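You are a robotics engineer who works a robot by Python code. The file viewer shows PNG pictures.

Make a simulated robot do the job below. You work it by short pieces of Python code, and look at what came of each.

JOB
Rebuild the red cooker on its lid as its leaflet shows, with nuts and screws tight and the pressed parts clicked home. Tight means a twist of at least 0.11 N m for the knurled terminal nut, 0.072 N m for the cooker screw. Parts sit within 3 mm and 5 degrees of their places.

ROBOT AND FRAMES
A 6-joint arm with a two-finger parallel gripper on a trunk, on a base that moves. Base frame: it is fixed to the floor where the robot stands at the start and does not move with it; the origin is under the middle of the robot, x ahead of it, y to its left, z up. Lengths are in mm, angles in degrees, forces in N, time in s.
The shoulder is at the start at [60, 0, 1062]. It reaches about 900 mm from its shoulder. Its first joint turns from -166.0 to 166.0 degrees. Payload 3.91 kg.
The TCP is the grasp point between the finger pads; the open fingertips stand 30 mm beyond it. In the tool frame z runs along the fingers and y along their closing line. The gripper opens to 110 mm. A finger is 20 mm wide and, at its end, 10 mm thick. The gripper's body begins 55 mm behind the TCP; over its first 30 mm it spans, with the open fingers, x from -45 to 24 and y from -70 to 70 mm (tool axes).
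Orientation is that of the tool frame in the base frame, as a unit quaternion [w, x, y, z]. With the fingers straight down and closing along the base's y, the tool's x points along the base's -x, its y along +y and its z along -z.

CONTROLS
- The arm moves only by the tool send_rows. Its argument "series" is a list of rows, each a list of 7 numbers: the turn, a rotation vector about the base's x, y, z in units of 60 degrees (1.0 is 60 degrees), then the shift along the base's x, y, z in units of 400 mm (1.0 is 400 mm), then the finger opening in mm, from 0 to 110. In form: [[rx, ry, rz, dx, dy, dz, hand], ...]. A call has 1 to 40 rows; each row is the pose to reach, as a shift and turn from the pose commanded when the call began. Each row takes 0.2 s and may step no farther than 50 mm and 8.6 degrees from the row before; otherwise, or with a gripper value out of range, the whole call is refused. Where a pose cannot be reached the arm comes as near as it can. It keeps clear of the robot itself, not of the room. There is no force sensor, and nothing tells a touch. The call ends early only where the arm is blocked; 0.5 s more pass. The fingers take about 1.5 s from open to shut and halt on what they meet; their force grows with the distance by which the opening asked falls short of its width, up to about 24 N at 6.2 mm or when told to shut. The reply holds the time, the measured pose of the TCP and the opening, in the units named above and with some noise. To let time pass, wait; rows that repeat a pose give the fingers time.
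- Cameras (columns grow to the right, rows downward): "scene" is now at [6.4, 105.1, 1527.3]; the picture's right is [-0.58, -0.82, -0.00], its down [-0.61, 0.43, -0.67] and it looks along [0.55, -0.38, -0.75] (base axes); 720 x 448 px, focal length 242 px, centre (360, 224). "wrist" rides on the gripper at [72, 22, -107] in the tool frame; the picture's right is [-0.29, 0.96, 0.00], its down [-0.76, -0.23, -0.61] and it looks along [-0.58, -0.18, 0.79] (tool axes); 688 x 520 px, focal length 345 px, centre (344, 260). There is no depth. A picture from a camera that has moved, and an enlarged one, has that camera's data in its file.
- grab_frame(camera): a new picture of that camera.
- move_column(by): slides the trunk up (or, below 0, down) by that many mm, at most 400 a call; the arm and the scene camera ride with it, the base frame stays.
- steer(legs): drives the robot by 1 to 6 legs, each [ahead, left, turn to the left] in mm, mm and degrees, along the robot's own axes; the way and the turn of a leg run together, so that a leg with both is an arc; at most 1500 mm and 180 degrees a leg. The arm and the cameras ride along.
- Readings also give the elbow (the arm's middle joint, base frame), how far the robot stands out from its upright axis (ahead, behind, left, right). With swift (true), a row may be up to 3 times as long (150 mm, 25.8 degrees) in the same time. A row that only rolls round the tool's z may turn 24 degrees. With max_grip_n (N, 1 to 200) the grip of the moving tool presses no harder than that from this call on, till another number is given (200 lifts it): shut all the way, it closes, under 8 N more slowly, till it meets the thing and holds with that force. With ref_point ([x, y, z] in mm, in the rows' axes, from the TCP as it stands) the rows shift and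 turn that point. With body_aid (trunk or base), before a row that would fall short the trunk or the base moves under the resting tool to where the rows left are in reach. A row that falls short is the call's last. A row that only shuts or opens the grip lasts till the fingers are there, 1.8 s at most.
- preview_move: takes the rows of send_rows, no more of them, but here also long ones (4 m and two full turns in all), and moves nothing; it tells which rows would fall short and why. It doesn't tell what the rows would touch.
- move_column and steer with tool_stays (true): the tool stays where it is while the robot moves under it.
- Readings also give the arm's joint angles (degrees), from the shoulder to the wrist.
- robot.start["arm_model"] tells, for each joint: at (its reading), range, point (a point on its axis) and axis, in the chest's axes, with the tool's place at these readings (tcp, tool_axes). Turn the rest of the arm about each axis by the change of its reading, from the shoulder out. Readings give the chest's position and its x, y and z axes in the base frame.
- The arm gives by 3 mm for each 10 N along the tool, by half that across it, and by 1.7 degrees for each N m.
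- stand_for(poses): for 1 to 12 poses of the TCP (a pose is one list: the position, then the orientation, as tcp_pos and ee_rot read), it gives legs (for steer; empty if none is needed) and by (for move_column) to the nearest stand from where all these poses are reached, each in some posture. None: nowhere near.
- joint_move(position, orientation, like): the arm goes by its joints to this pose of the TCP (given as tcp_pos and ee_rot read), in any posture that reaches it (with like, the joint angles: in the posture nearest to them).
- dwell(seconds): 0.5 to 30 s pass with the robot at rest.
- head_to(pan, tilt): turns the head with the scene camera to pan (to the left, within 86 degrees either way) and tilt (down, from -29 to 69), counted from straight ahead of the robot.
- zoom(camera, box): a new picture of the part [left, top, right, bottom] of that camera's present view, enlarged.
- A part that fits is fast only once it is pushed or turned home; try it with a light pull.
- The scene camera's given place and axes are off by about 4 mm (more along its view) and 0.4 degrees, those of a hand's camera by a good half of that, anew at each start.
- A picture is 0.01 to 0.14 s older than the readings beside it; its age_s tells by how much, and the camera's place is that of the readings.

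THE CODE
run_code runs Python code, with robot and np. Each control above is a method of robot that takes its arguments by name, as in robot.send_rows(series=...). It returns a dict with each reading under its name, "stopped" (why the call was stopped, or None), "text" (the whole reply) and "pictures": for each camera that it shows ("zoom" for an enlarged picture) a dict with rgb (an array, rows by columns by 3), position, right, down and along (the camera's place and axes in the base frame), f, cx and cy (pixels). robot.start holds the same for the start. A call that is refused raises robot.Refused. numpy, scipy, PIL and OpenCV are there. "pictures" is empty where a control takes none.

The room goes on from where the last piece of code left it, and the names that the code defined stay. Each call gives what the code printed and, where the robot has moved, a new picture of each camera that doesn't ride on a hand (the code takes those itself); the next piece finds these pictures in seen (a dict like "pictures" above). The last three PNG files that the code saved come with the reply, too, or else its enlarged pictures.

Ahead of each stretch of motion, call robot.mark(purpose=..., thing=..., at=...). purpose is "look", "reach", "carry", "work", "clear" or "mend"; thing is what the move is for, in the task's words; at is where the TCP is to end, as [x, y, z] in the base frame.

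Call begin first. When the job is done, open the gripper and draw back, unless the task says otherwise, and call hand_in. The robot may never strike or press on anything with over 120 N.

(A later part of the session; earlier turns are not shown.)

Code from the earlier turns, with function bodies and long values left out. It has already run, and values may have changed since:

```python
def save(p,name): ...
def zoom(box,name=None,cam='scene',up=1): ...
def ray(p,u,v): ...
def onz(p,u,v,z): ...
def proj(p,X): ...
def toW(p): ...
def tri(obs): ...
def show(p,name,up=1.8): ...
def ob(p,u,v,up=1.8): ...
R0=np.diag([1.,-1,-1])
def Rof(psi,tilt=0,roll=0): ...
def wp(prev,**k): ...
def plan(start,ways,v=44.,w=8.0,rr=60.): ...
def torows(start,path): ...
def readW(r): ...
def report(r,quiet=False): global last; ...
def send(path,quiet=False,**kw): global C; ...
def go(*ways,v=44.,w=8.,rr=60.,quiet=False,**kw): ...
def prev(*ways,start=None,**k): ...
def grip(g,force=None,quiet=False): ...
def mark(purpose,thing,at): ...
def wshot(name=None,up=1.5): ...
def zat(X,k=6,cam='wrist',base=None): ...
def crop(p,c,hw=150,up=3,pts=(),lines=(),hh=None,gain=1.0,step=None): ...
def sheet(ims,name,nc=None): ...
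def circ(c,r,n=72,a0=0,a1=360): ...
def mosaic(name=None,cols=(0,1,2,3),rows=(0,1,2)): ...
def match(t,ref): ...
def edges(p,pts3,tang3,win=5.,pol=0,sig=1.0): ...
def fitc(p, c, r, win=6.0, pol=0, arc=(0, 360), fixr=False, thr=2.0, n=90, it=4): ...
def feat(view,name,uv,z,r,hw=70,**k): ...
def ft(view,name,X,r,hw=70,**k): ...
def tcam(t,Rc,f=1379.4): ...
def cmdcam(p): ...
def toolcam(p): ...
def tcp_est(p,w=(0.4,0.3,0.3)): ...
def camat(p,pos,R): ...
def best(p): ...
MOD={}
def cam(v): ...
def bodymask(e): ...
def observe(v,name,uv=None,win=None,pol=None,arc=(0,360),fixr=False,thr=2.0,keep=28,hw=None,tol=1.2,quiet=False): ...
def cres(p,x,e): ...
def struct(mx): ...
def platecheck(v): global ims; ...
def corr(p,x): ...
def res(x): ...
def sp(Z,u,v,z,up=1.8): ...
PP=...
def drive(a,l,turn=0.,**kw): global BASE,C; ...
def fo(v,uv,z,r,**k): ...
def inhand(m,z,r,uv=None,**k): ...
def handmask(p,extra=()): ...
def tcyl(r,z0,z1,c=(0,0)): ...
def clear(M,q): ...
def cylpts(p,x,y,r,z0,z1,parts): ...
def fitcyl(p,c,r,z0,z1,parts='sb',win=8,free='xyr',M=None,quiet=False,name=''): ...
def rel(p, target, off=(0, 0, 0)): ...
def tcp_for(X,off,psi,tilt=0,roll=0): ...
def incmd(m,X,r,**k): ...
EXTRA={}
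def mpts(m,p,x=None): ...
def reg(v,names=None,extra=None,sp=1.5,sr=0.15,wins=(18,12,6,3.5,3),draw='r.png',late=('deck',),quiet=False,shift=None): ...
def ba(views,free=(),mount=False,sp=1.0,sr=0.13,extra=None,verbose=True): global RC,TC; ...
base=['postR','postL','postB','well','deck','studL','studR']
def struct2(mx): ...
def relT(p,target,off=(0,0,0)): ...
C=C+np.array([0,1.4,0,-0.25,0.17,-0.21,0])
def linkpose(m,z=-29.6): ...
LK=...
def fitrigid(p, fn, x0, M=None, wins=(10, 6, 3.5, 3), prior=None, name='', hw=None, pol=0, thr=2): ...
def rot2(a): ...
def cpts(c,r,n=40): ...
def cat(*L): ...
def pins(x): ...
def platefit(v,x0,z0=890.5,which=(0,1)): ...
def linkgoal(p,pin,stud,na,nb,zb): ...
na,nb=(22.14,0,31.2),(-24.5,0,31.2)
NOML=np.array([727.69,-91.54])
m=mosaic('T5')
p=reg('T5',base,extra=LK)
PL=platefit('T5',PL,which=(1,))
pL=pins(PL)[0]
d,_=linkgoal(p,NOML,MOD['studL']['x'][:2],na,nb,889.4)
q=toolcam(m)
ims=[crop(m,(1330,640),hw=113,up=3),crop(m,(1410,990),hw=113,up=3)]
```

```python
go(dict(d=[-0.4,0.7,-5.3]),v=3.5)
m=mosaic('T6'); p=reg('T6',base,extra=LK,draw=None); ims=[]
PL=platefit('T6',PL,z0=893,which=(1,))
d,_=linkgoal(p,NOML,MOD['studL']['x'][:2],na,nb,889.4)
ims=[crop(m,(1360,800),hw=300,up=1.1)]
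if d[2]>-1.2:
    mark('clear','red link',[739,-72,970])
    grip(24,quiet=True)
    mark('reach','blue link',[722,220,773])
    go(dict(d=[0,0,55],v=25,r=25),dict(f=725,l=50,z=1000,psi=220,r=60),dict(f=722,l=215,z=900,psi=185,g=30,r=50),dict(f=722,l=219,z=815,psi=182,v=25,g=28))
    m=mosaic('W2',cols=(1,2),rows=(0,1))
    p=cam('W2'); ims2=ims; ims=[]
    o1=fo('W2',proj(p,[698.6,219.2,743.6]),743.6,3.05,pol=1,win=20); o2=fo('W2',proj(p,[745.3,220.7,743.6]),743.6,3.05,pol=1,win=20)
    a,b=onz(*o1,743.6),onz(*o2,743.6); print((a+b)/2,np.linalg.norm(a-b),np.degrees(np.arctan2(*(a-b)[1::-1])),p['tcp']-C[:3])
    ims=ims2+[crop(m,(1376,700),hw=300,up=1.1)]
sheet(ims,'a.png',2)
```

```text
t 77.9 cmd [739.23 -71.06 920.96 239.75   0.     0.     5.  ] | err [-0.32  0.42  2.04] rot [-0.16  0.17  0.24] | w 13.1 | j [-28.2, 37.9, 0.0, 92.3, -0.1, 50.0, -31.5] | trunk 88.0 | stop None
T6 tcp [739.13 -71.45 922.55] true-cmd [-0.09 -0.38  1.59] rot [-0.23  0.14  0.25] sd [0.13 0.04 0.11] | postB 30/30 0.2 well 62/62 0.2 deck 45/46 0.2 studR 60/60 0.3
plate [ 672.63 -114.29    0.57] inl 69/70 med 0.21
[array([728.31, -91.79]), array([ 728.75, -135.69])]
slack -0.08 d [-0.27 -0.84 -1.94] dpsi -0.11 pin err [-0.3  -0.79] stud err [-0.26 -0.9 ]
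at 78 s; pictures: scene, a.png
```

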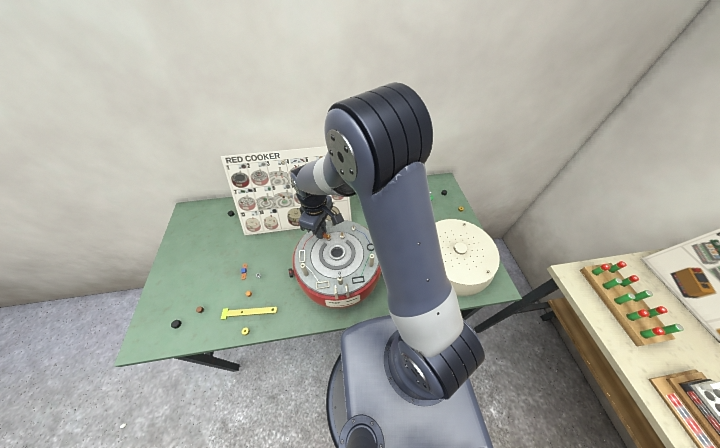

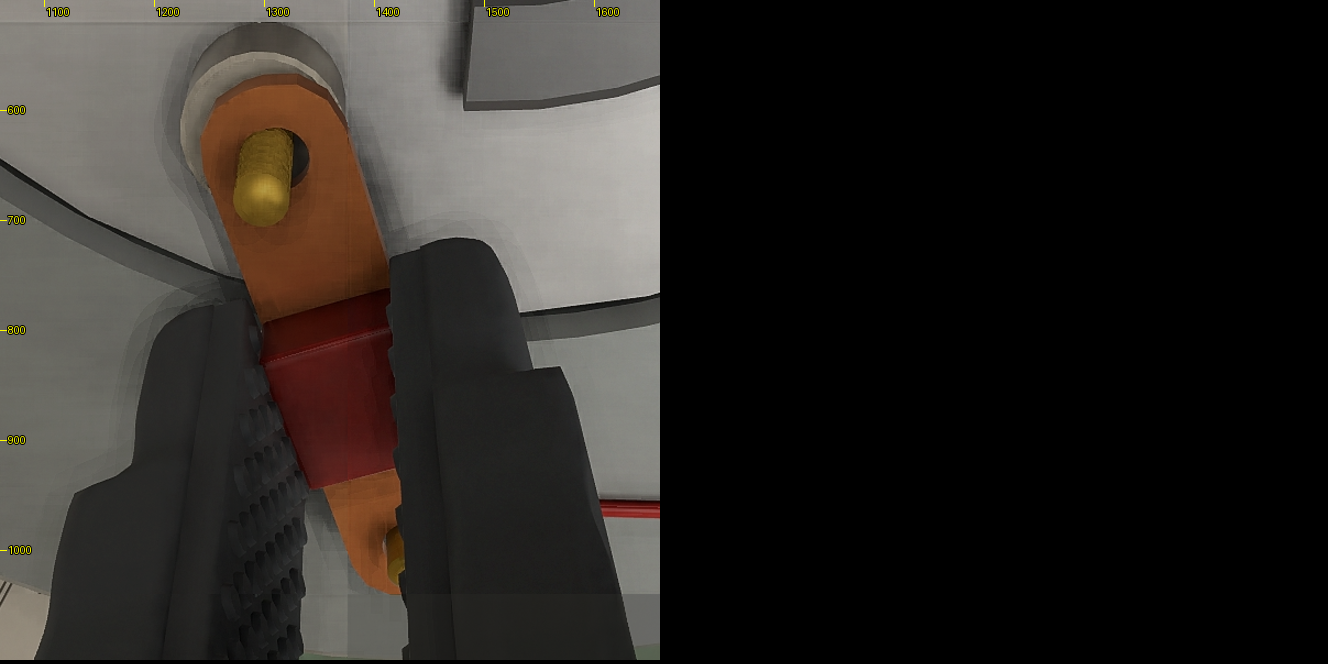

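```python
a=wp(C,d=[0,-0.3,-1.6]); send([a,wp(a,g=24)])
m=mosaic('T7'); p=reg('T7',base,extra=LK,draw=None); ims=[]
ims=[crop(m,(1360,800),hw=300,up=1.1)]
print(fitc(p,[728.2,-91.2,891.6],3.05,win=8,arc=(-60,120))[:3],fitc(p,[751,-51,891.6],3.05,win=8,arc=(120,360))[:3])
mark('reach','blue link',[722,220,773])
go(dict(d=[0,0,55],v=25,r=25),dict(f=725,l=50,z=1000,psi=220,r=60),dict(f=722,l=215,z=900,psi=185,g=30,r=50),dict(f=722,l=219,z=815,psi=182,v=25,g=28))
m=mosaic('W2',cols=(1,2),rows=(0,1))
p=cam('W2'); ims2=ims; ims=[]
o1=fo('W2',proj(p,[698.6,219.2,743.6]),743.6,3.05,pol=1,win=20); o2=fo('W2',proj(p,[745.3,220.7,743.6]),743.6,3.05,pol=1,win=20)
a,b=onz(*o1,743.6),onz(*o2,743.6); print((a+b)/2,np.linalg.norm(a-b),np.degrees(np.arctan2(*(a-b)[1::-1])),p['tcp']-C[:3])
ims=ims2+[crop(m,(1376,700),hw=300,up=1.1)]
sheet(ims,'a.png',2)
```

```text
t 78.5 cmd [739.23 -71.36 919.36 239.75   0.     0.    24.  ] | err [-0.22 -1.47 -0.26] rot [0.17 0.16 0.24] | w 24.0 | j [-27.9, 38.1, 0.0, 92.6, 0.4, 49.3, -32.0] | trunk 88.0 | stop None
T7 tcp [739.46 -71.76 920.43] true-cmd [ 0.23 -0.39  1.07] rot [0.17 0.14 0.21] sd [0.13 0.04 0.11] | postB 30/30 0.2 well 60/60 0.2 deck 45/47 0.5 studR 60/60 0.3
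(array([727.61, -91.23, 891.6 ]), np.float64(3.225155818515303), 0.3806955580419535) (array([751.61, -50.06, 891.6 ]), np.float64(2.875695755342359), 0.37264511322090776)
t 81.9 cmd [722. 219. 815. 182.   0.   0.  28.] | err [-1.3 -0.6 -1.5] rot [-0.16 -0.28  0.18] | w 28.2 | j [-53.4, 71.5, 0.0, 46.9, -0.3, 61.5, 51.6] | trunk 88.0 | stop None
W2 [698.78 219.65 743.6 ] r 3.07 rms 0.08
W2 [745.57 221.05 743.6 ] r 3.07 rms 0.07
[722.19 220.35 743.6 ] 46.81990164745634 -178.2802391135521 [-1.28 -0.51 -1.17]
at 82 s; pictures: scene, a.png
```

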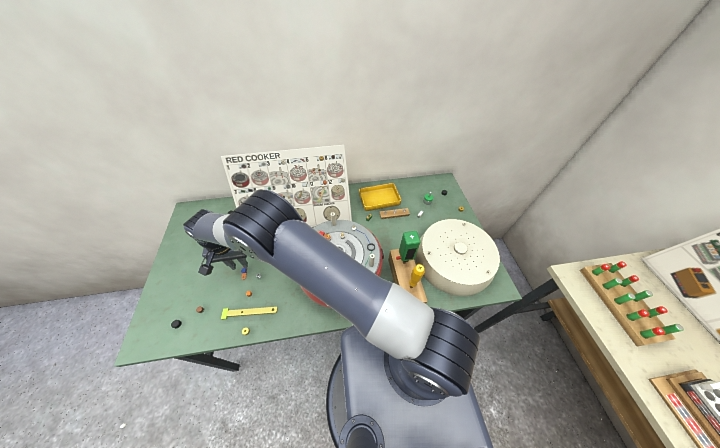

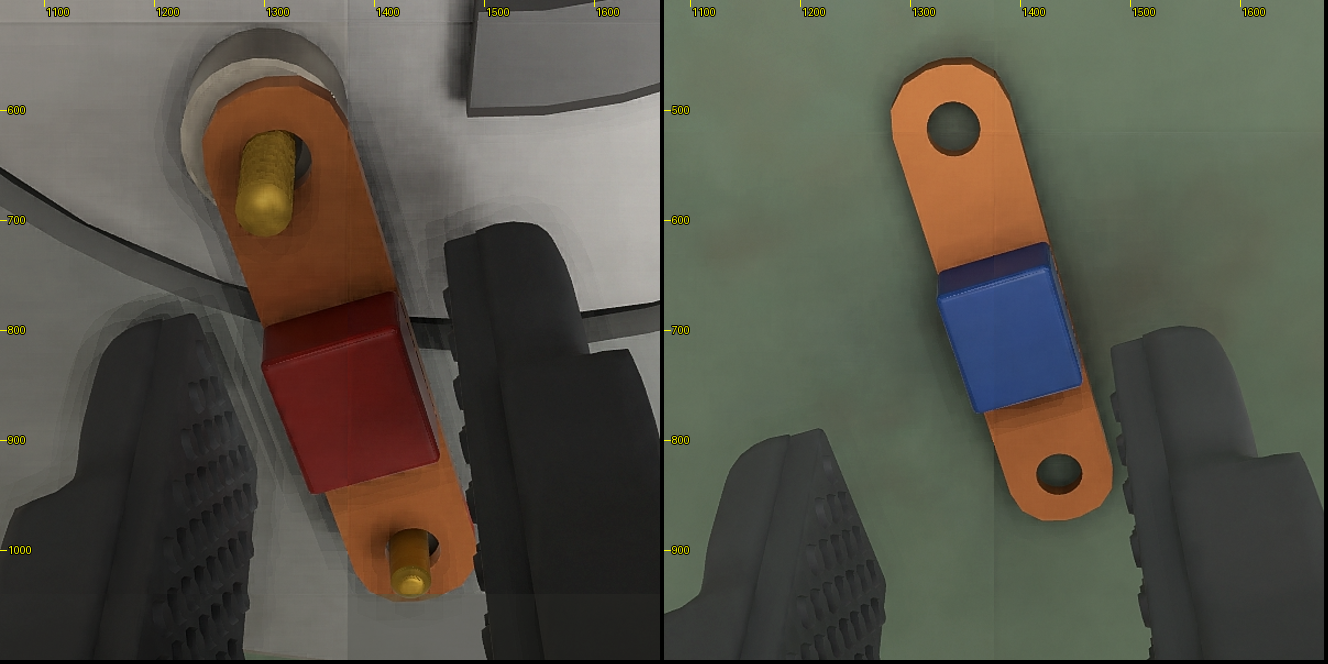

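```python
t=np.array([721.95,220.42,773.7])-(p['tcp']-C[:3])*0.7
go(dict(p=t+[0,0,20],psi=181.6,g=26,r=10),dict(p=t,v=10,g=25),v=18)
m=mosaic('P',cols=(1,2),rows=(1,)); ims=[]
a,b=linkpose(m); sp_=np.linalg.norm(a-b); zt=108.7-(108.7+29.6)*46.65/sp_; a,b=linkpose(m,zt); cen=(a+b)/2; print(cen,np.linalg.norm(a-b),np.degrees(np.arctan2(*(a-b)[1::-1])))
if abs(cen[0])<2.5 and abs(cen[1])<2.5 and -31<zt<-28.2:
    grip(5)
    m=mosaic('Q',cols=(1,2),rows=(1,)); ims=[]
    a,b=linkpose(m,zt)
    if 12<last['gripper_width']<14.5:
        pr=np.array([728.6,-135.8]); sr_=MOD['studR']['x'][:2]; mid=(pr+sr_)/2; ang=np.degrees(np.arctan2(*(pr-sr_)[::-1]))%360; print(mid,ang)
        mark('carry','blue link',[mid[0],mid[1],921])
        go(dict(z=860,v=28,r=40),dict(f=722,l=70,z=1005,psi=165,r=70),dict(f=mid[0],l=mid[1],z=1000,psi=ang,r=25),dict(z=952,v=20))
        m=mosaic('R4'); p=reg('R4',base,extra=LK)
        a,b=linkpose(m,zt)
sheet(ims,'a.png',4)
```

```text
t 83.2 cmd [722.85 220.78 774.52 181.6    0.     0.    25.  ] | err [ 0.03 -0.49 -0.32] rot [ 0.03 -0.11 -0.01] | w 25.2 | j [-53.4, 76.0, 0.0, 45.1, 0.0, 58.6, 51.9] | trunk 88.0 | stop None
hole [ 23.27   0.03 -29.6 ] r 3.06 rms 0.02 n 90
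hole [-23.14  -0.03 -29.6 ] r 3.05 rms 0.02 n 90
hole [ 23.03   0.14 -30.3 ] r 3.07 rms 0.02 n 90
hole [-23.62   0.08 -30.3 ] r 3.06 rms 0.02 n 90
[ -0.3    0.11 -30.3 ] 46.650602177557445 0.07666726185756388
t 84.0 cmd [722.85 220.78 774.52 181.6    0.     0.     5.  ] | err [-0.5  -0.54 -0.22] rot [ 0.03 -0.11 -0.01] | w 12.8 | j [-53.4, 76.0, 0.0, 45.1, 0.0, 58.7, 52.0] | trunk 88.0 | stop None
hole [ 22.67   0.02 -30.3 ] r 3.07 rms 0.01 n 90
hole [-22.85   1.6  -30.3 ] r 1.21 rms 0.54 n 57
[ 740.76 -155.42] 121.7871085483848
t 87.7 cmd [ 740.76 -155.42  952.    121.79    0.      0.      5.  ] | err [-2.86 -0.92  0.4 ] rot [-0.05  0.25 -0.01] | w 12.8 | j [-17.5, 30.6, 0.0, 98.1, 0.1, 51.4, 75.9] | trunk 88.0 | stop None
R4 tcp [ 738.55 -156.16  951.84] true-cmd [-2.21 -0.74 -0.16] rot [-0.04  0.26 -0.02] sd [0.1  0.03 0.13] | postR 30/30 0.1 postB 30/30 0.2 well 68/68 0.2 deck 42/42 0.3
hole [ 22.55   0.09 -30.3 ] r 2.95 rms 0.34 n 54
hole [-23.32  -7.67 -30.3 ] r 8.58 rms 0.89 n 13
at 88 s; pictures: scene, r.png, a.png
```

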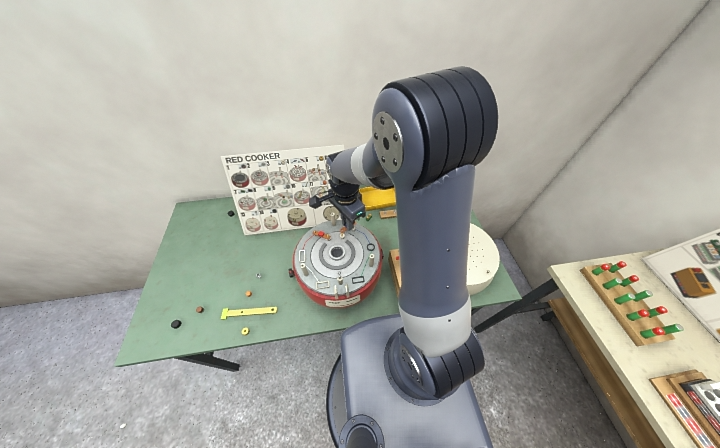

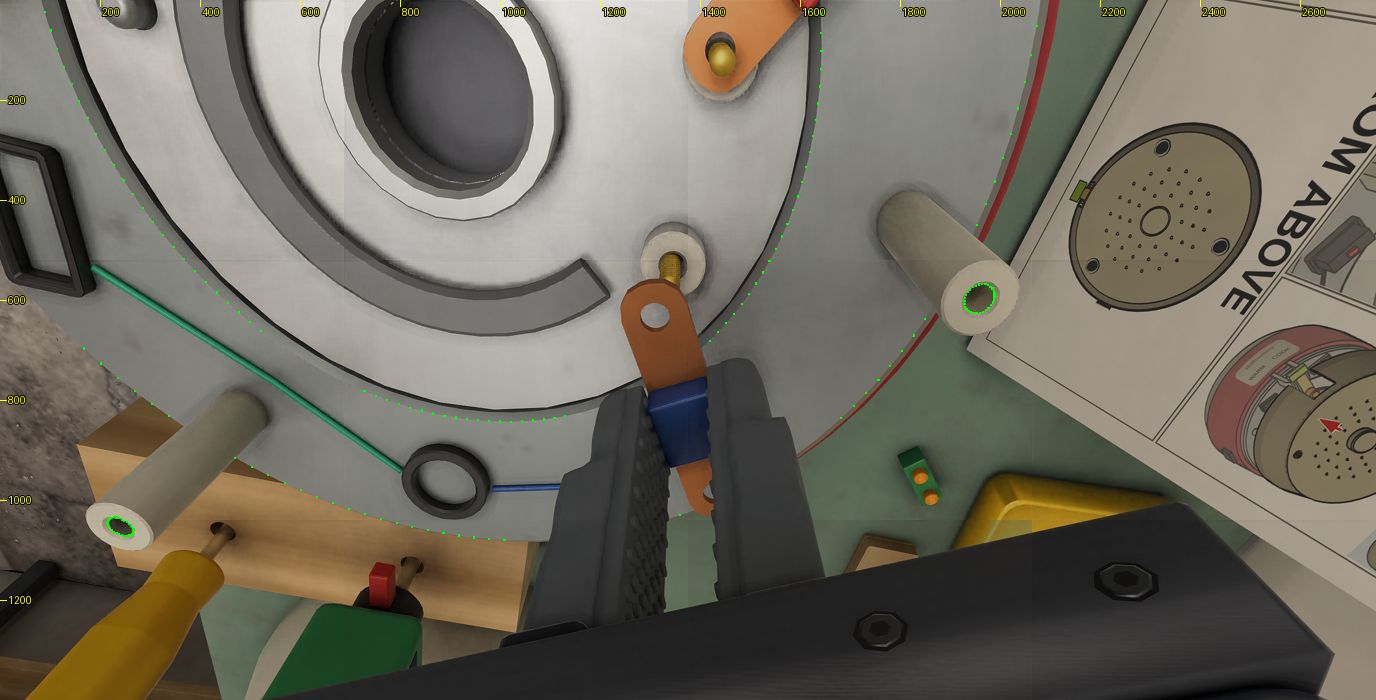

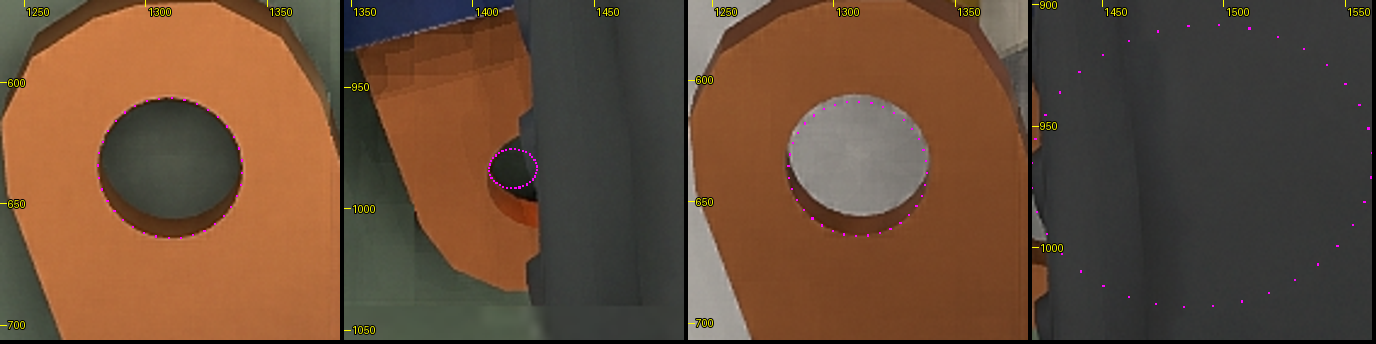

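```python
ims=[]; na,nb=(22.67,0,32.5),(-23.98,0,32.5)
LK=[np.array([[x,y,z] for x in(-31,30) for y in(-7.2,7.2) for z in(-32.5,-30)]),np.array([[x,y,z] for x in(-9,9) for y in(-7.2,7.2) for z in(-32.5,-20)])]
EXTRA['R4']=LK
PL=platefit('R4',PL,z0=891,which=(1,))
d,dpsi=linkgoal(p,pins(PL)[1],sr_,na,nb,909)
go(dict(d=d*[0.85,0.85,1],psi=C[3]+dpsi),v=8)
m=mosaic('S4'); p=reg('S4',base,extra=LK)
d,dpsi=linkgoal(p,pins(PL)[1],sr_,na,nb,906.5)
ims.append(crop(m,(1330,620),hw=113,up=3)); sheet(ims,'a.png',2)
```

```text
plate [ 672.71 -114.2     0.37] inl 58/59 med 0.31
[array([728.46, -91.9 ]), array([ 728.75, -135.8 ])]
slack -0.56 d [  2.12   1.26 -10.34] dpsi -0.13 pin err [2.28 1.11] stud err [1.89 1.53]
t 88.6 cmd [ 742.56 -154.35  941.66  121.65    0.      0.      5.  ] | err [0.16 0.01 0.14] rot [-0.05  0.25  0.29] | w 12.8 | j [-17.6, 32.2, 0.0, 97.8, 0.1, 50.1, 76.0] | trunk 88.0 | stop None
S4 tcp [ 741.95 -154.3   942.18] true-cmd [-0.61  0.04  0.52] rot [-0.01  0.21  0.13] sd [0.09 0.03 0.13] | postR 30/30 0.0 postB 30/30 0.2 well 62/62 0.2 deck 35/36 0.3
slack -0.56 d [-1.32 -0.61 -3.18] dpsi -0.15 pin err [-1.15 -0.76] stud err [-1.55 -0.35]
at 89 s; pictures: scene, r.png, a.png
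```

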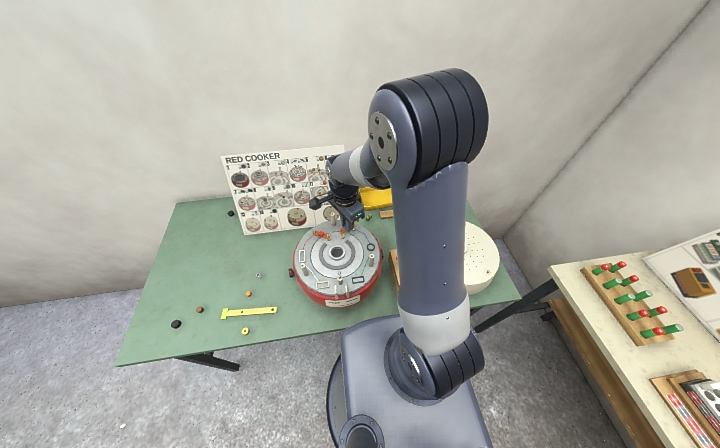

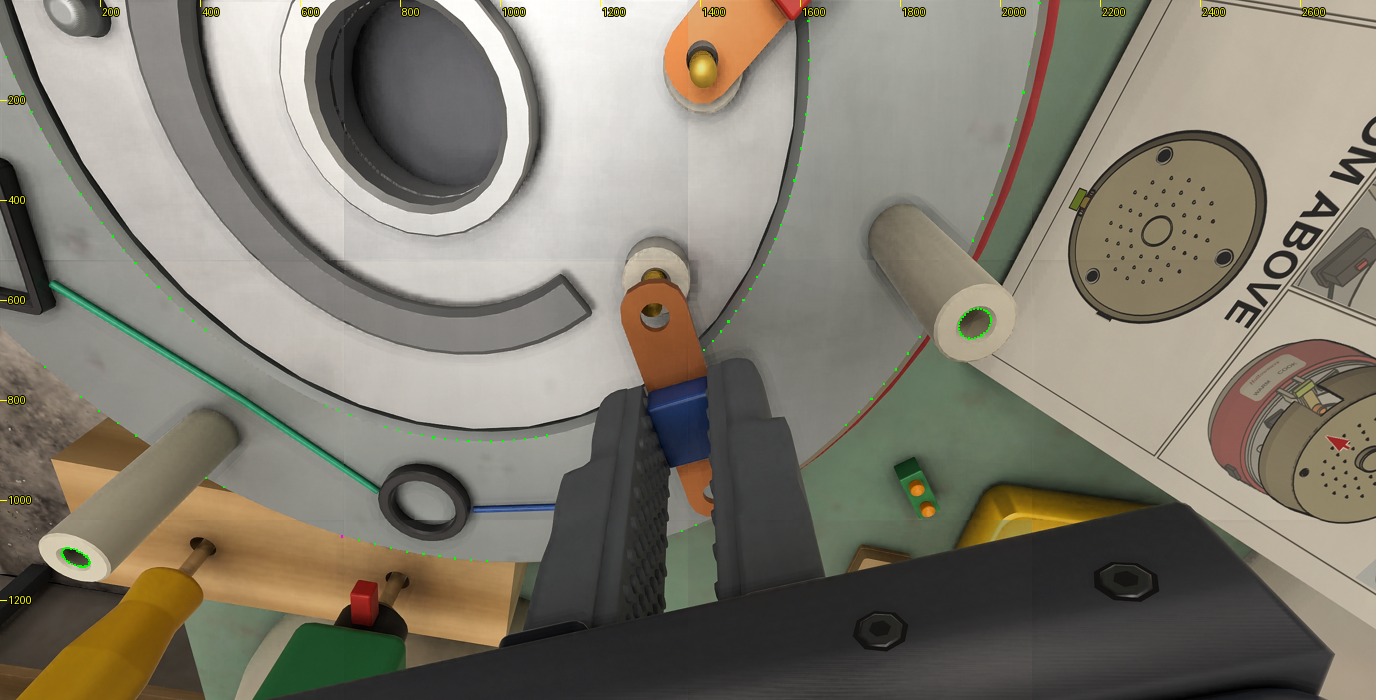

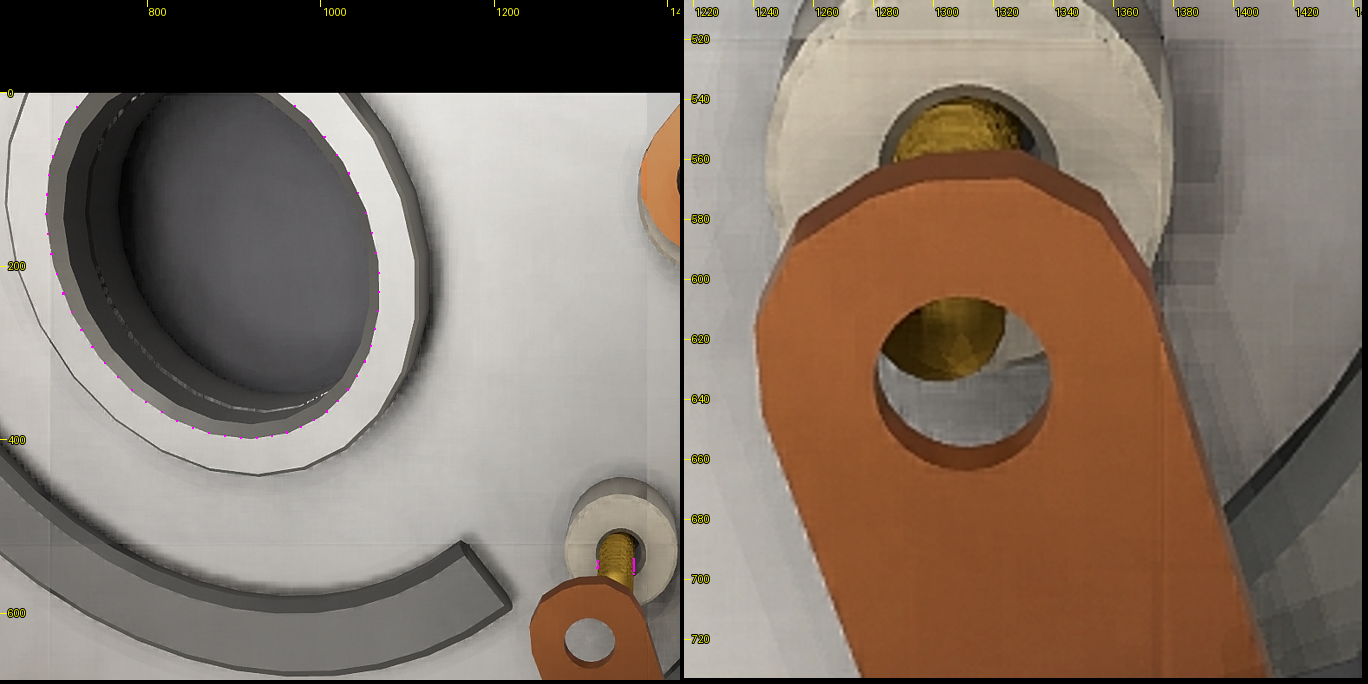

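```python
go(dict(d=[d[0]*0.95,d[1]*0.95,-1.5],r=1),dict(d=[0,0,-5.5]),v=3.5)
m=mosaic('T4'); p=reg('T4',base,extra=LK); ims=[]
d,dpsi=linkgoal(p,pins(PL)[1],sr_,na,nb,889.5)
ims.append(crop(m,(1330,620),hw=113,up=3))
if np.hypot(*d[:2])<1.0:
    go(dict(d=[d[0]*0.7,d[1]*0.7,-1.2],r=0.5),dict(d=[0,0,-6.0]),v=3.5)
    m=mosaic('T5'); p=reg('T5',base,extra=LK)
    d,dpsi=linkgoal(p,pins(PL)[1],sr_,na,nb,889.5)
    ims+=[crop(m,(1330,620),hw=113,up=3),crop(m,(1410,980),hw=113,up=3)]
sheet(ims,'a.png',2)
```

```text
t 89.6 cmd [ 741.31 -154.93  934.66  121.65    0.      0.      5.  ] | err [-0.52  0.62 -0.26] rot [-0.05  0.25  0.29] | w 12.8 | j [-17.6, 32.7, 0.0, 98.5, 0.1, 48.8, 76.0] | trunk 88.0 | stop None
T4 tcp [ 739.99 -154.91  935.39] true-cmd [-1.32  0.02  0.73] rot [-0.01  0.21  0.14] sd [0.08 0.03 0.12] | postR 30/30 0.2 postB 30/30 0.2 well 45/48 0.3 deck 36/36 0.3
slack -0.56 d [  0.65  -0.01 -13.39] dpsi -0.16 pin err [ 0.82 -0.15] stud err [0.41 0.25]
t 91.6 cmd [ 741.77 -154.93  927.46  121.65    0.      0.      5.  ] | err [ 0.68  0.46 -0.56] rot [-0.05  0.25  0.29] | w 12.8 | j [-17.5, 33.9, 0.0, 98.3, 0.1, 47.9, 76.0] | trunk 88.0 | stop None
T5 tcp [ 741.69 -154.84  927.74] true-cmd [-0.07  0.09  0.28] rot [-0.02  0.23  0.13] sd [0.07 0.04 0.12] | postR 25/28 0.1 postB 30/30 0.2 well 39/41 0.2 deck 34/34 0.3
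slack -0.56 d [-1.04 -0.06 -5.74] dpsi -0.15 pin err [-0.88 -0.21] stud err [-1.28  0.2 ]
at 92 s; pictures: scene, r.png, a.png
```

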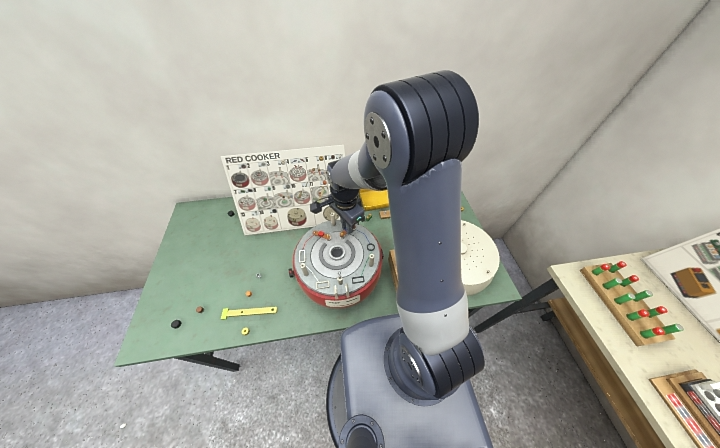

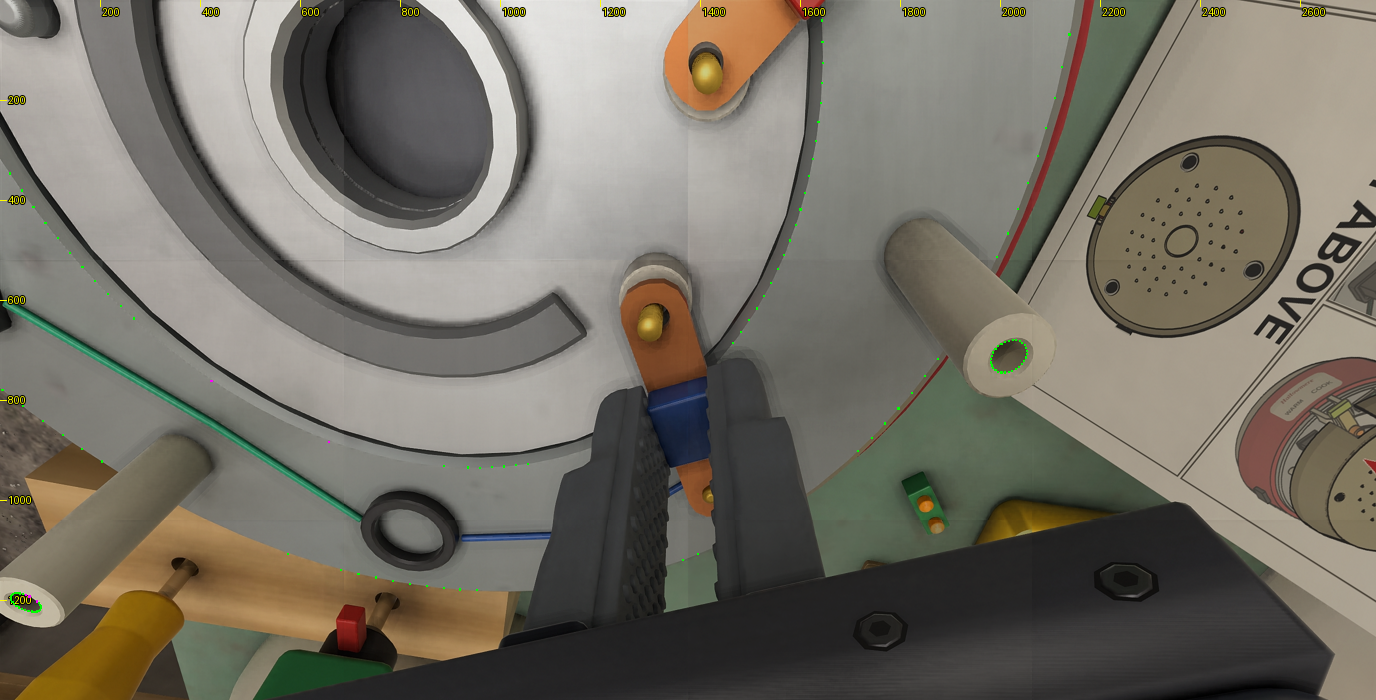

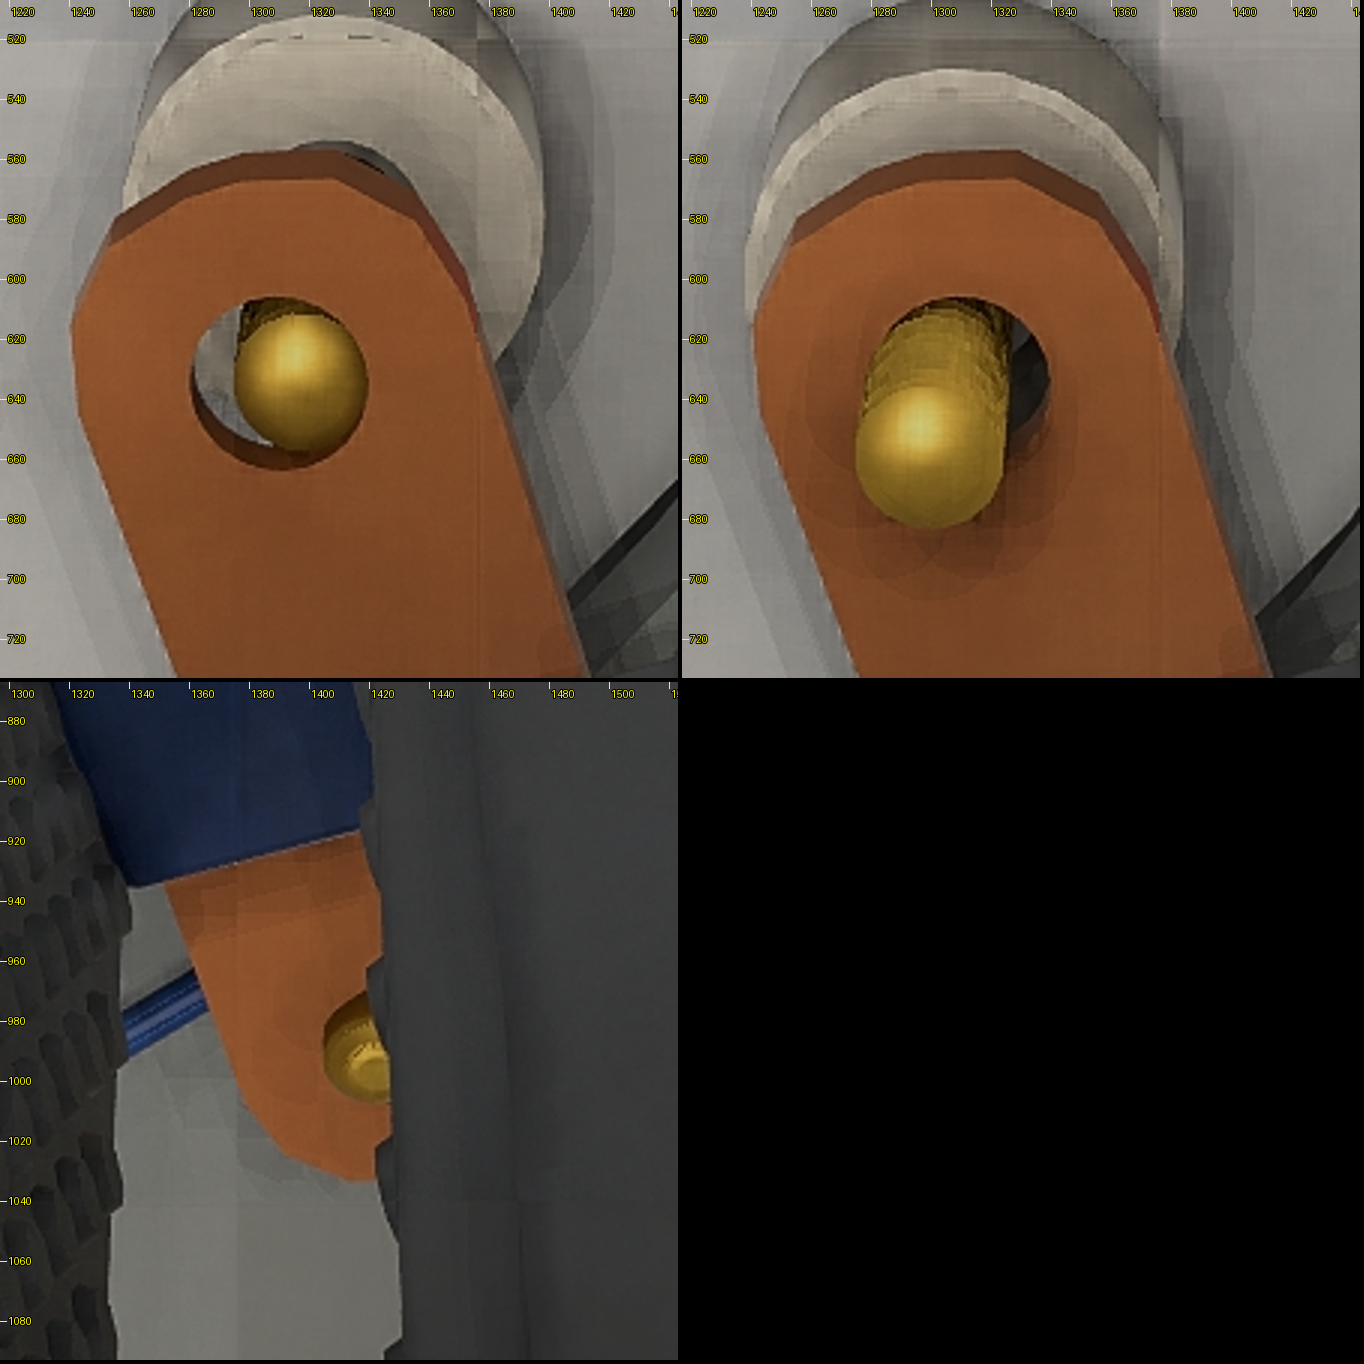

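```python
a=wp(C,d=[-0.6,0,-5.8]); send(np.vstack([plan(C,[dict(p=a[:3])],v=3.5),a,wp(a,g=24)]))
m=mosaic('T8'); p=reg('T8',base,extra=LK,draw=None)
crop(m,(1360,700),hw=330,up=1.6).save('a.png')
mark('reach','first knurled terminal nut',[518,186,776])
print(PP['nut1'])
go(dict(d=[0,0,55],v=25,r=25),dict(f=660,l=40,z=1010,psi=200,r=80),dict(f=525,l=180,z=910,psi=268,g=38,r=50),dict(f=518,l=186,z=820,psi=280,v=25,g=36))
m=mosaic('W3')
crop(m,(1376,700),hw=1376,hh=700,up=0.55).save('b.png')
```

```text
t 93.1 cmd [ 741.17 -154.93  921.66  121.65    0.      0.     24.  ] | err [0.17 0.   0.04] rot [-0.14 -0.08  0.13] | w 23.9 | j [-17.7, 34.4, 0.0, 98.9, -0.1, 46.6, 76.3] | trunk 88.0 | stop None
T8 tcp [ 740.47 -154.57  921.98] true-cmd [-0.7   0.36  0.32] rot [-0.16 -0.07  0.2 ] sd [0.06 0.04 0.1 ] | postR 12/15 0.1 postB 30/30 0.3 well 31/32 0.4 deck 36/37 0.5 studR 9/9 0.3
[517.74 186.5  752.  ]
t 99.0 cmd [518. 186. 820. 280.   0.   0.  36.] | err [1.6  0.41 0.  ] rot [0.   0.   0.01] | w 36.9 | j [-70.3, 55.9, 0.0, 80.9, 0.0, 43.2, -29.5] | trunk 88.0 | stop None
at 99 s; pictures: scene, a.png, b.png
```

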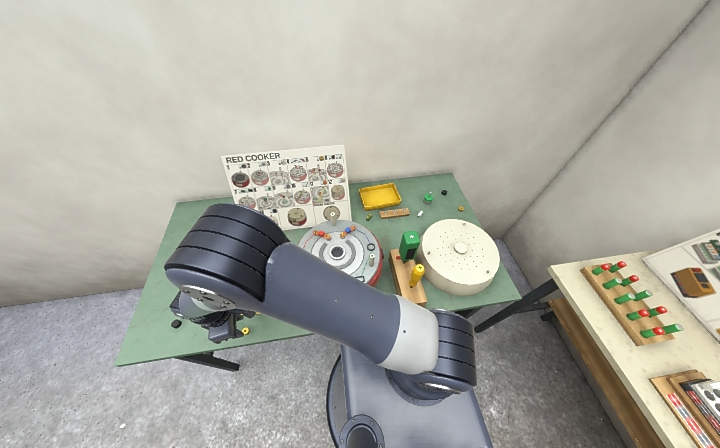

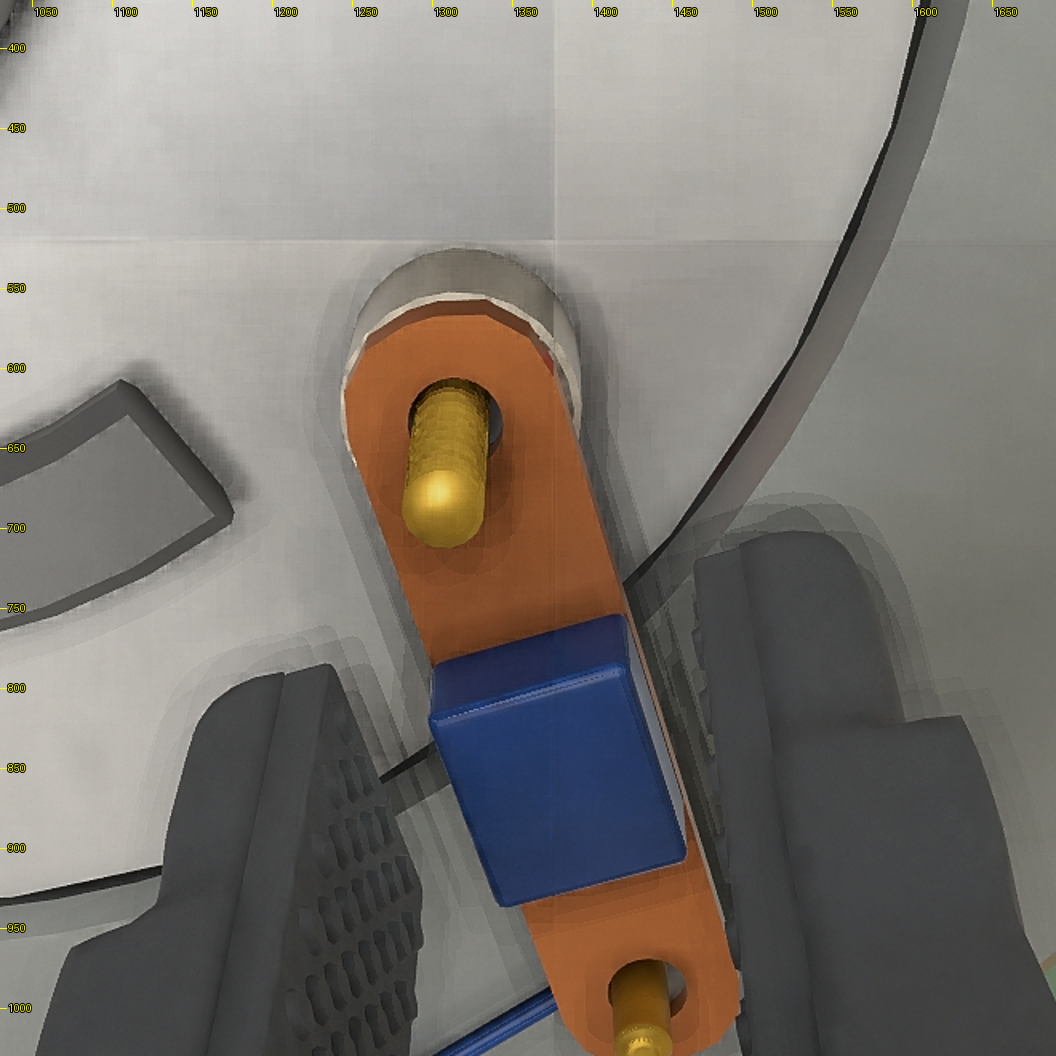

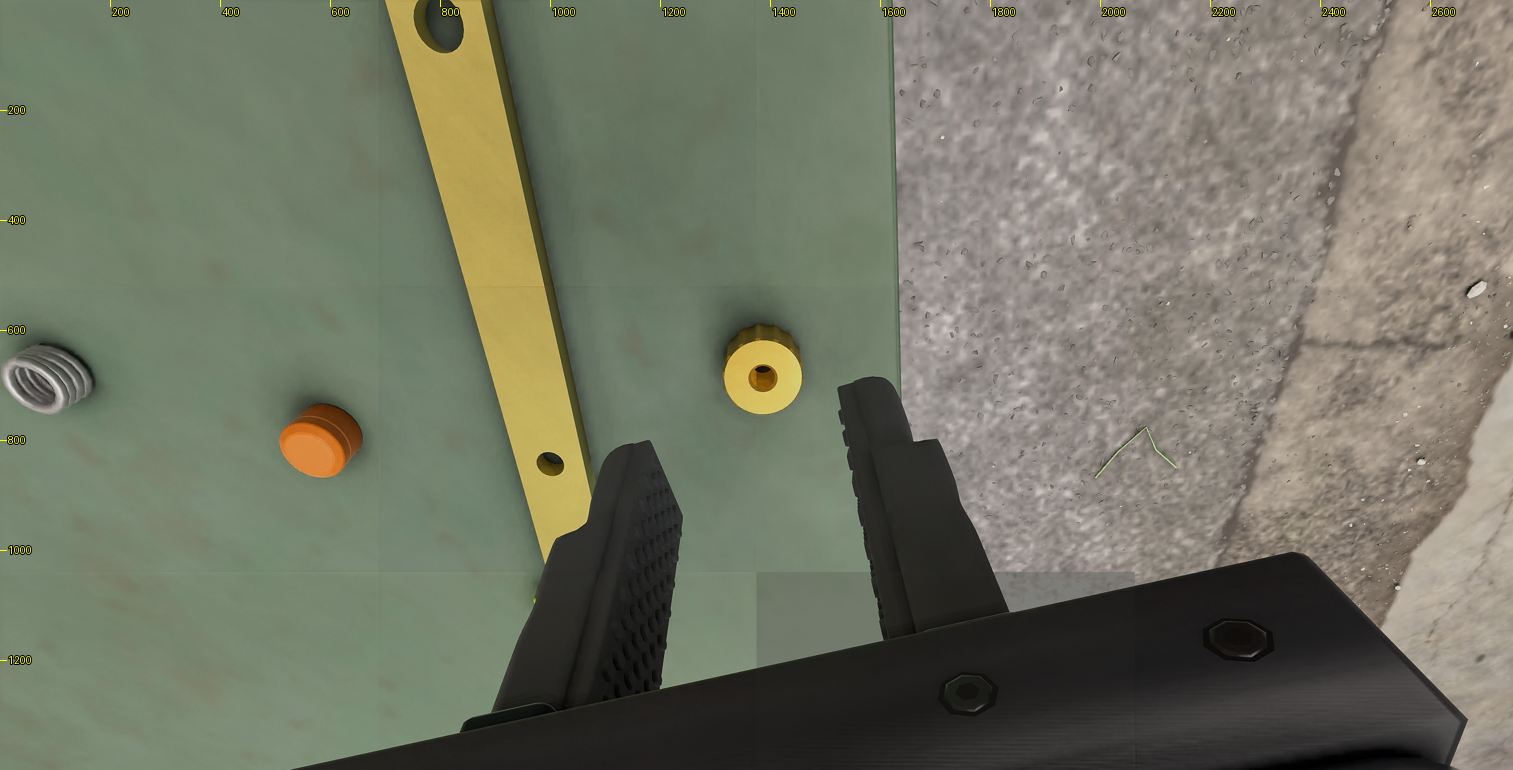

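```python
def rectpts(c,a,b,ang,z,n=8,inset=0.8,sides=(0,1,2,3)):
    R=rot2(ang); X=[];T=[]
    for k in sides:
        nx,ny=[(1,0),(0,1),(-1,0),(0,-1)][k]; tx,ty=ny,-nx
        half=(b if nx else a)-inset
        for s in np.linspace(-half,half,n):
            q=R@np.array([nx*a+tx*s,ny*b+ty*s]); X.append([c[0]+q[0],c[1]+q[1],z]); T.append(list(R@np.array([tx,ty]))+[0])
    return np.array(X),np.array(T)
ims=[]
p=cam('T8')
h1=fitc(p,onz(p,1314,636,891.7),3.05,win=4,arc=(20,200),fixr=True)[0]; h2=fitc(p,onz(p,1434,990,891.7),3.05,win=4,arc=(30,230),fixr=True)[0]; print(h1,h2,np.linalg.norm(h1-h2))
for z in (897,898,899,900,901):
    cs=np.array([onz(p,u,v,z) for u,v in ((1298,820),(1421,787),(1460,906),(1342,938))]); print(z,cs.mean(0)-(h1+h2)/2,np.linalg.norm(cs-np.roll(cs,1,0),axis=1))
print('base edge',onz(p,1300,785,891.7),onz(p,1419,753,891.7))
ims=[]
o=fo('W3',(1387,685),753,10,pol=-1)
o2=fo('A',(2250,902),753,10,pol=-1,win=8); print(tri([o,o2]))
p=cam('W3'); c=onz(*o,753); fitcyl(p,c,10,741.5,752,'b',free='a',win=10); fo('W3',(1387,687),753,3.6,pol=1,win=4)
ims.append(crop(p,(1387,670),100,1.7))
sheet(ims,'a.png',4)
```

```text
[ 728.97 -135.21  891.7 ] [ 753.64 -175.27  891.7 ] 47.04849030150757
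897 [ 0.46 -1.62  5.3 ] [15.98 13.86 15.68 14.14]
898 [ 0.3  -1.06  6.3 ] [15.86 13.76 15.56 14.03]
899 [ 0.15 -0.5   7.3 ] [15.74 13.66 15.44 13.93]
900 [-0.01  0.07  8.3 ] [15.62 13.55 15.33 13.82]
901 [-0.17  0.63  9.3 ] [15.5  13.45 15.21 13.72]
base edge [ 731.33 -152.3   891.7 ] [ 743.05 -145.22  891.7 ]
W3 [516.55 185.78 753.  ] r 9.44 rms 0.01
A [518.06 186.29 753.  ] r 9.51 rms 0.11
(array([517.32, 185.84, 753.32]), array([0.8, 0.8]))
 xy [516.55 185.79] r 10.00 z 743.24 752.00  med 0.76 n 13
W3 [516.56 185.78 753.  ] r 3.56 rms 0.01
at 99 s; pictures: a.png
```

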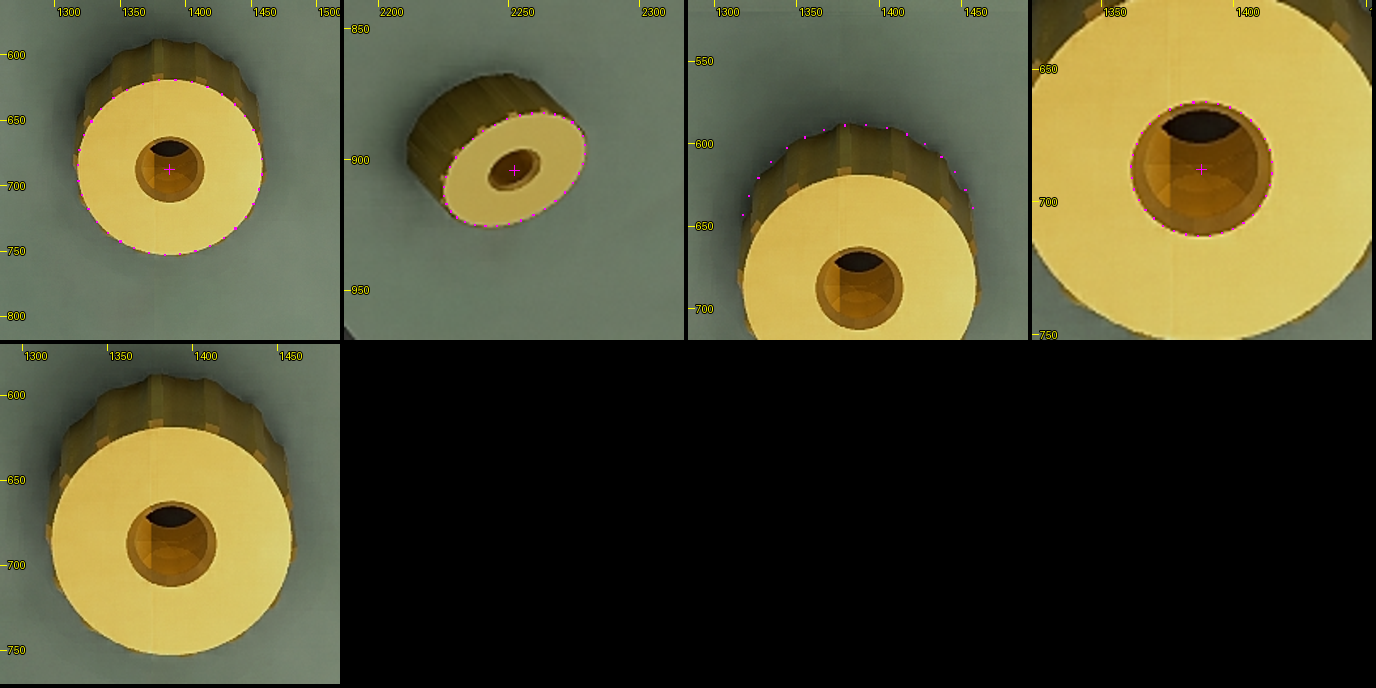

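```python
BIAS=np.array([-0.3,0,0.2])
def perr(p,k=0.45): return BIAS+k*(p['tcp']-p['C'][:3]-BIAS)
c=onz(*o,751.6); print(c,p['tcp']-C[:3])
t=c+[0,0,24.5]-perr(p)
go(dict(p=t+[0,0,18],g=32,r=10),dict(p=t,v=10,g=31),v=18)
m=mosaic('P',cols=(1,2),rows=(1,)); ims=[]
def roundpose(m,z,r,**k):
    c,r2=inhand(m,z,r,**k); q=toolcam(m); o=q['position']; c2=o+(c-o)*r/r2; print('   by size',c2); return c2
c2=roundpose(m,-24.5,9.52,win=25,pol=-1,it=6)
sheet(ims,'a.png',4)
```

```text
[516.61 186.39 751.6 ] [ 0.48  0.07 -0.39]
t 100.4 cmd [516.56 186.35 776.17 280.     0.     0.    31.  ] | err [-0.53 -0.64 -0.97] rot [-0.21  0.1   0.17] | w 32.1 | j [-70.6, 61.3, 0.0, 80.0, 0.0, 38.8, -29.2] | trunk 88.0 | stop None
tool(x,-y,-z) [ -0.88   1.51 -24.5 ] r 9.52 rms 0.02
   by size [ -0.89   1.51 -24.52]
at 100 s; pictures: scene, a.png
```

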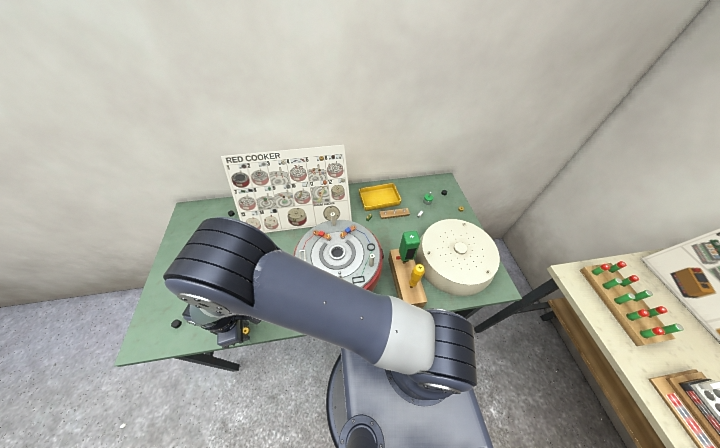

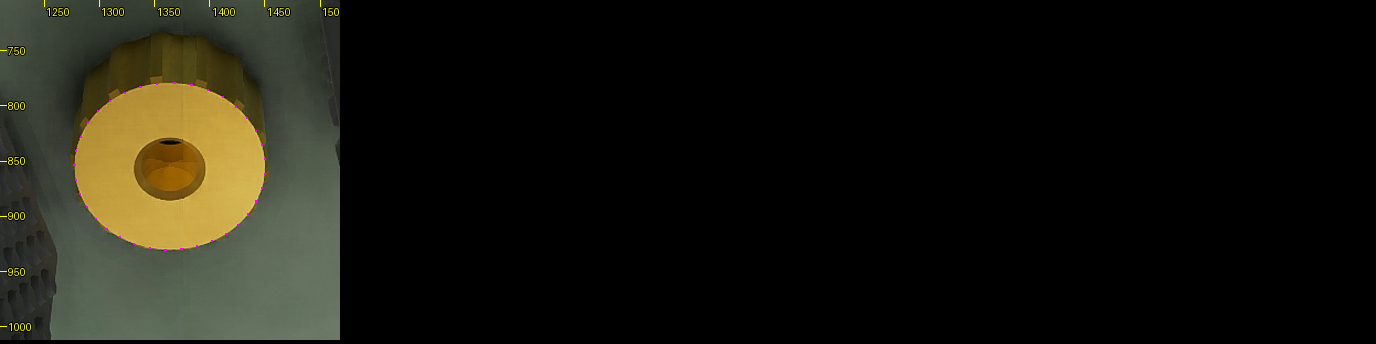

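```python
def tshift(c): return Rof(*C[3:6])@(R0@np.array(c,float))   # toolcam vector -> table frame
a=wp(C,d=tshift([c2[0]*0.8,c2[1]*0.7,0]),g=27); send([a,wp(a,g=8)])
m=mosaic('Q',cols=(1,2),rows=(1,)); ims=[]
nc=roundpose(m,-24.5,9.52,win=12,pol=-1,it=6)
if 17<last['gripper_width']<21:
    pL=pins(PL)[0]
    mark('carry','first knurled terminal nut',[pL[0],pL[1],928])
    t=tcp_for([pL[0],pL[1],920],R0@nc+[0,0,10],268)-BIAS
    go(dict(z=870,v=28,r=40),dict(f=600,l=80,z=1010,psi=274,r=80),dict(f=t[0],l=t[1],z=1000,psi=268,r=25),dict(z=t[2],v=20))
    NK=[tcyl(10.5,-35,-24)]
    m=mosaic('R5'); p=reg('R5',base,extra=NK)
    nc=roundpose(m,-24.5,9.52,win=6,pol=-1,it=6)
    ims.append(crop(m,(1376,720),hw=170,up=1))
sheet(ims,'a.png',4)
```

```text
t 101.1 cmd [517.48 187.24 776.17 280.     0.     0.     8.  ] | err [0.51 0.37 2.13] rot [-0.21  0.1   0.17] | w 18.6 | j [-70.5, 61.5, 0.0, 79.5, 0.0, 39.1, -29.3] | trunk 88.0 | stop None
tool(x,-y,-z) [  0.62  -0.07 -24.5 ] r 9.50 rms 0.04
   by size [  0.49  -0.03 -24.75]
t 104.8 cmd [728.81 -91.41 954.55 268.     0.     0.     8.  ] | err [ 2.07  0.85 -1.75] rot [-0.06 -0.1   0.08] | w 18.6 | j [-26.4, 32.4, 0.0, 94.8, 0.1, 52.8, -61.4] | trunk 88.0 | stop None
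R5 tcp [730.14 -90.82 954.09] true-cmd [ 1.33  0.59 -0.46] rot [ 0.06 -0.14  0.05] sd [0.04 0.05 0.05] | postB 30/30 0.2 well 70/71 0.2 deck 43/43 0.2 studL 18/20 0.3 studR 31/32 0.1
tool(x,-y,-z) [  0.6   -0.05 -24.5 ] r 9.49 rms 0.01
   by size [  0.39   0.01 -24.89]
at 105 s; pictures: scene, r.png, a.png
```

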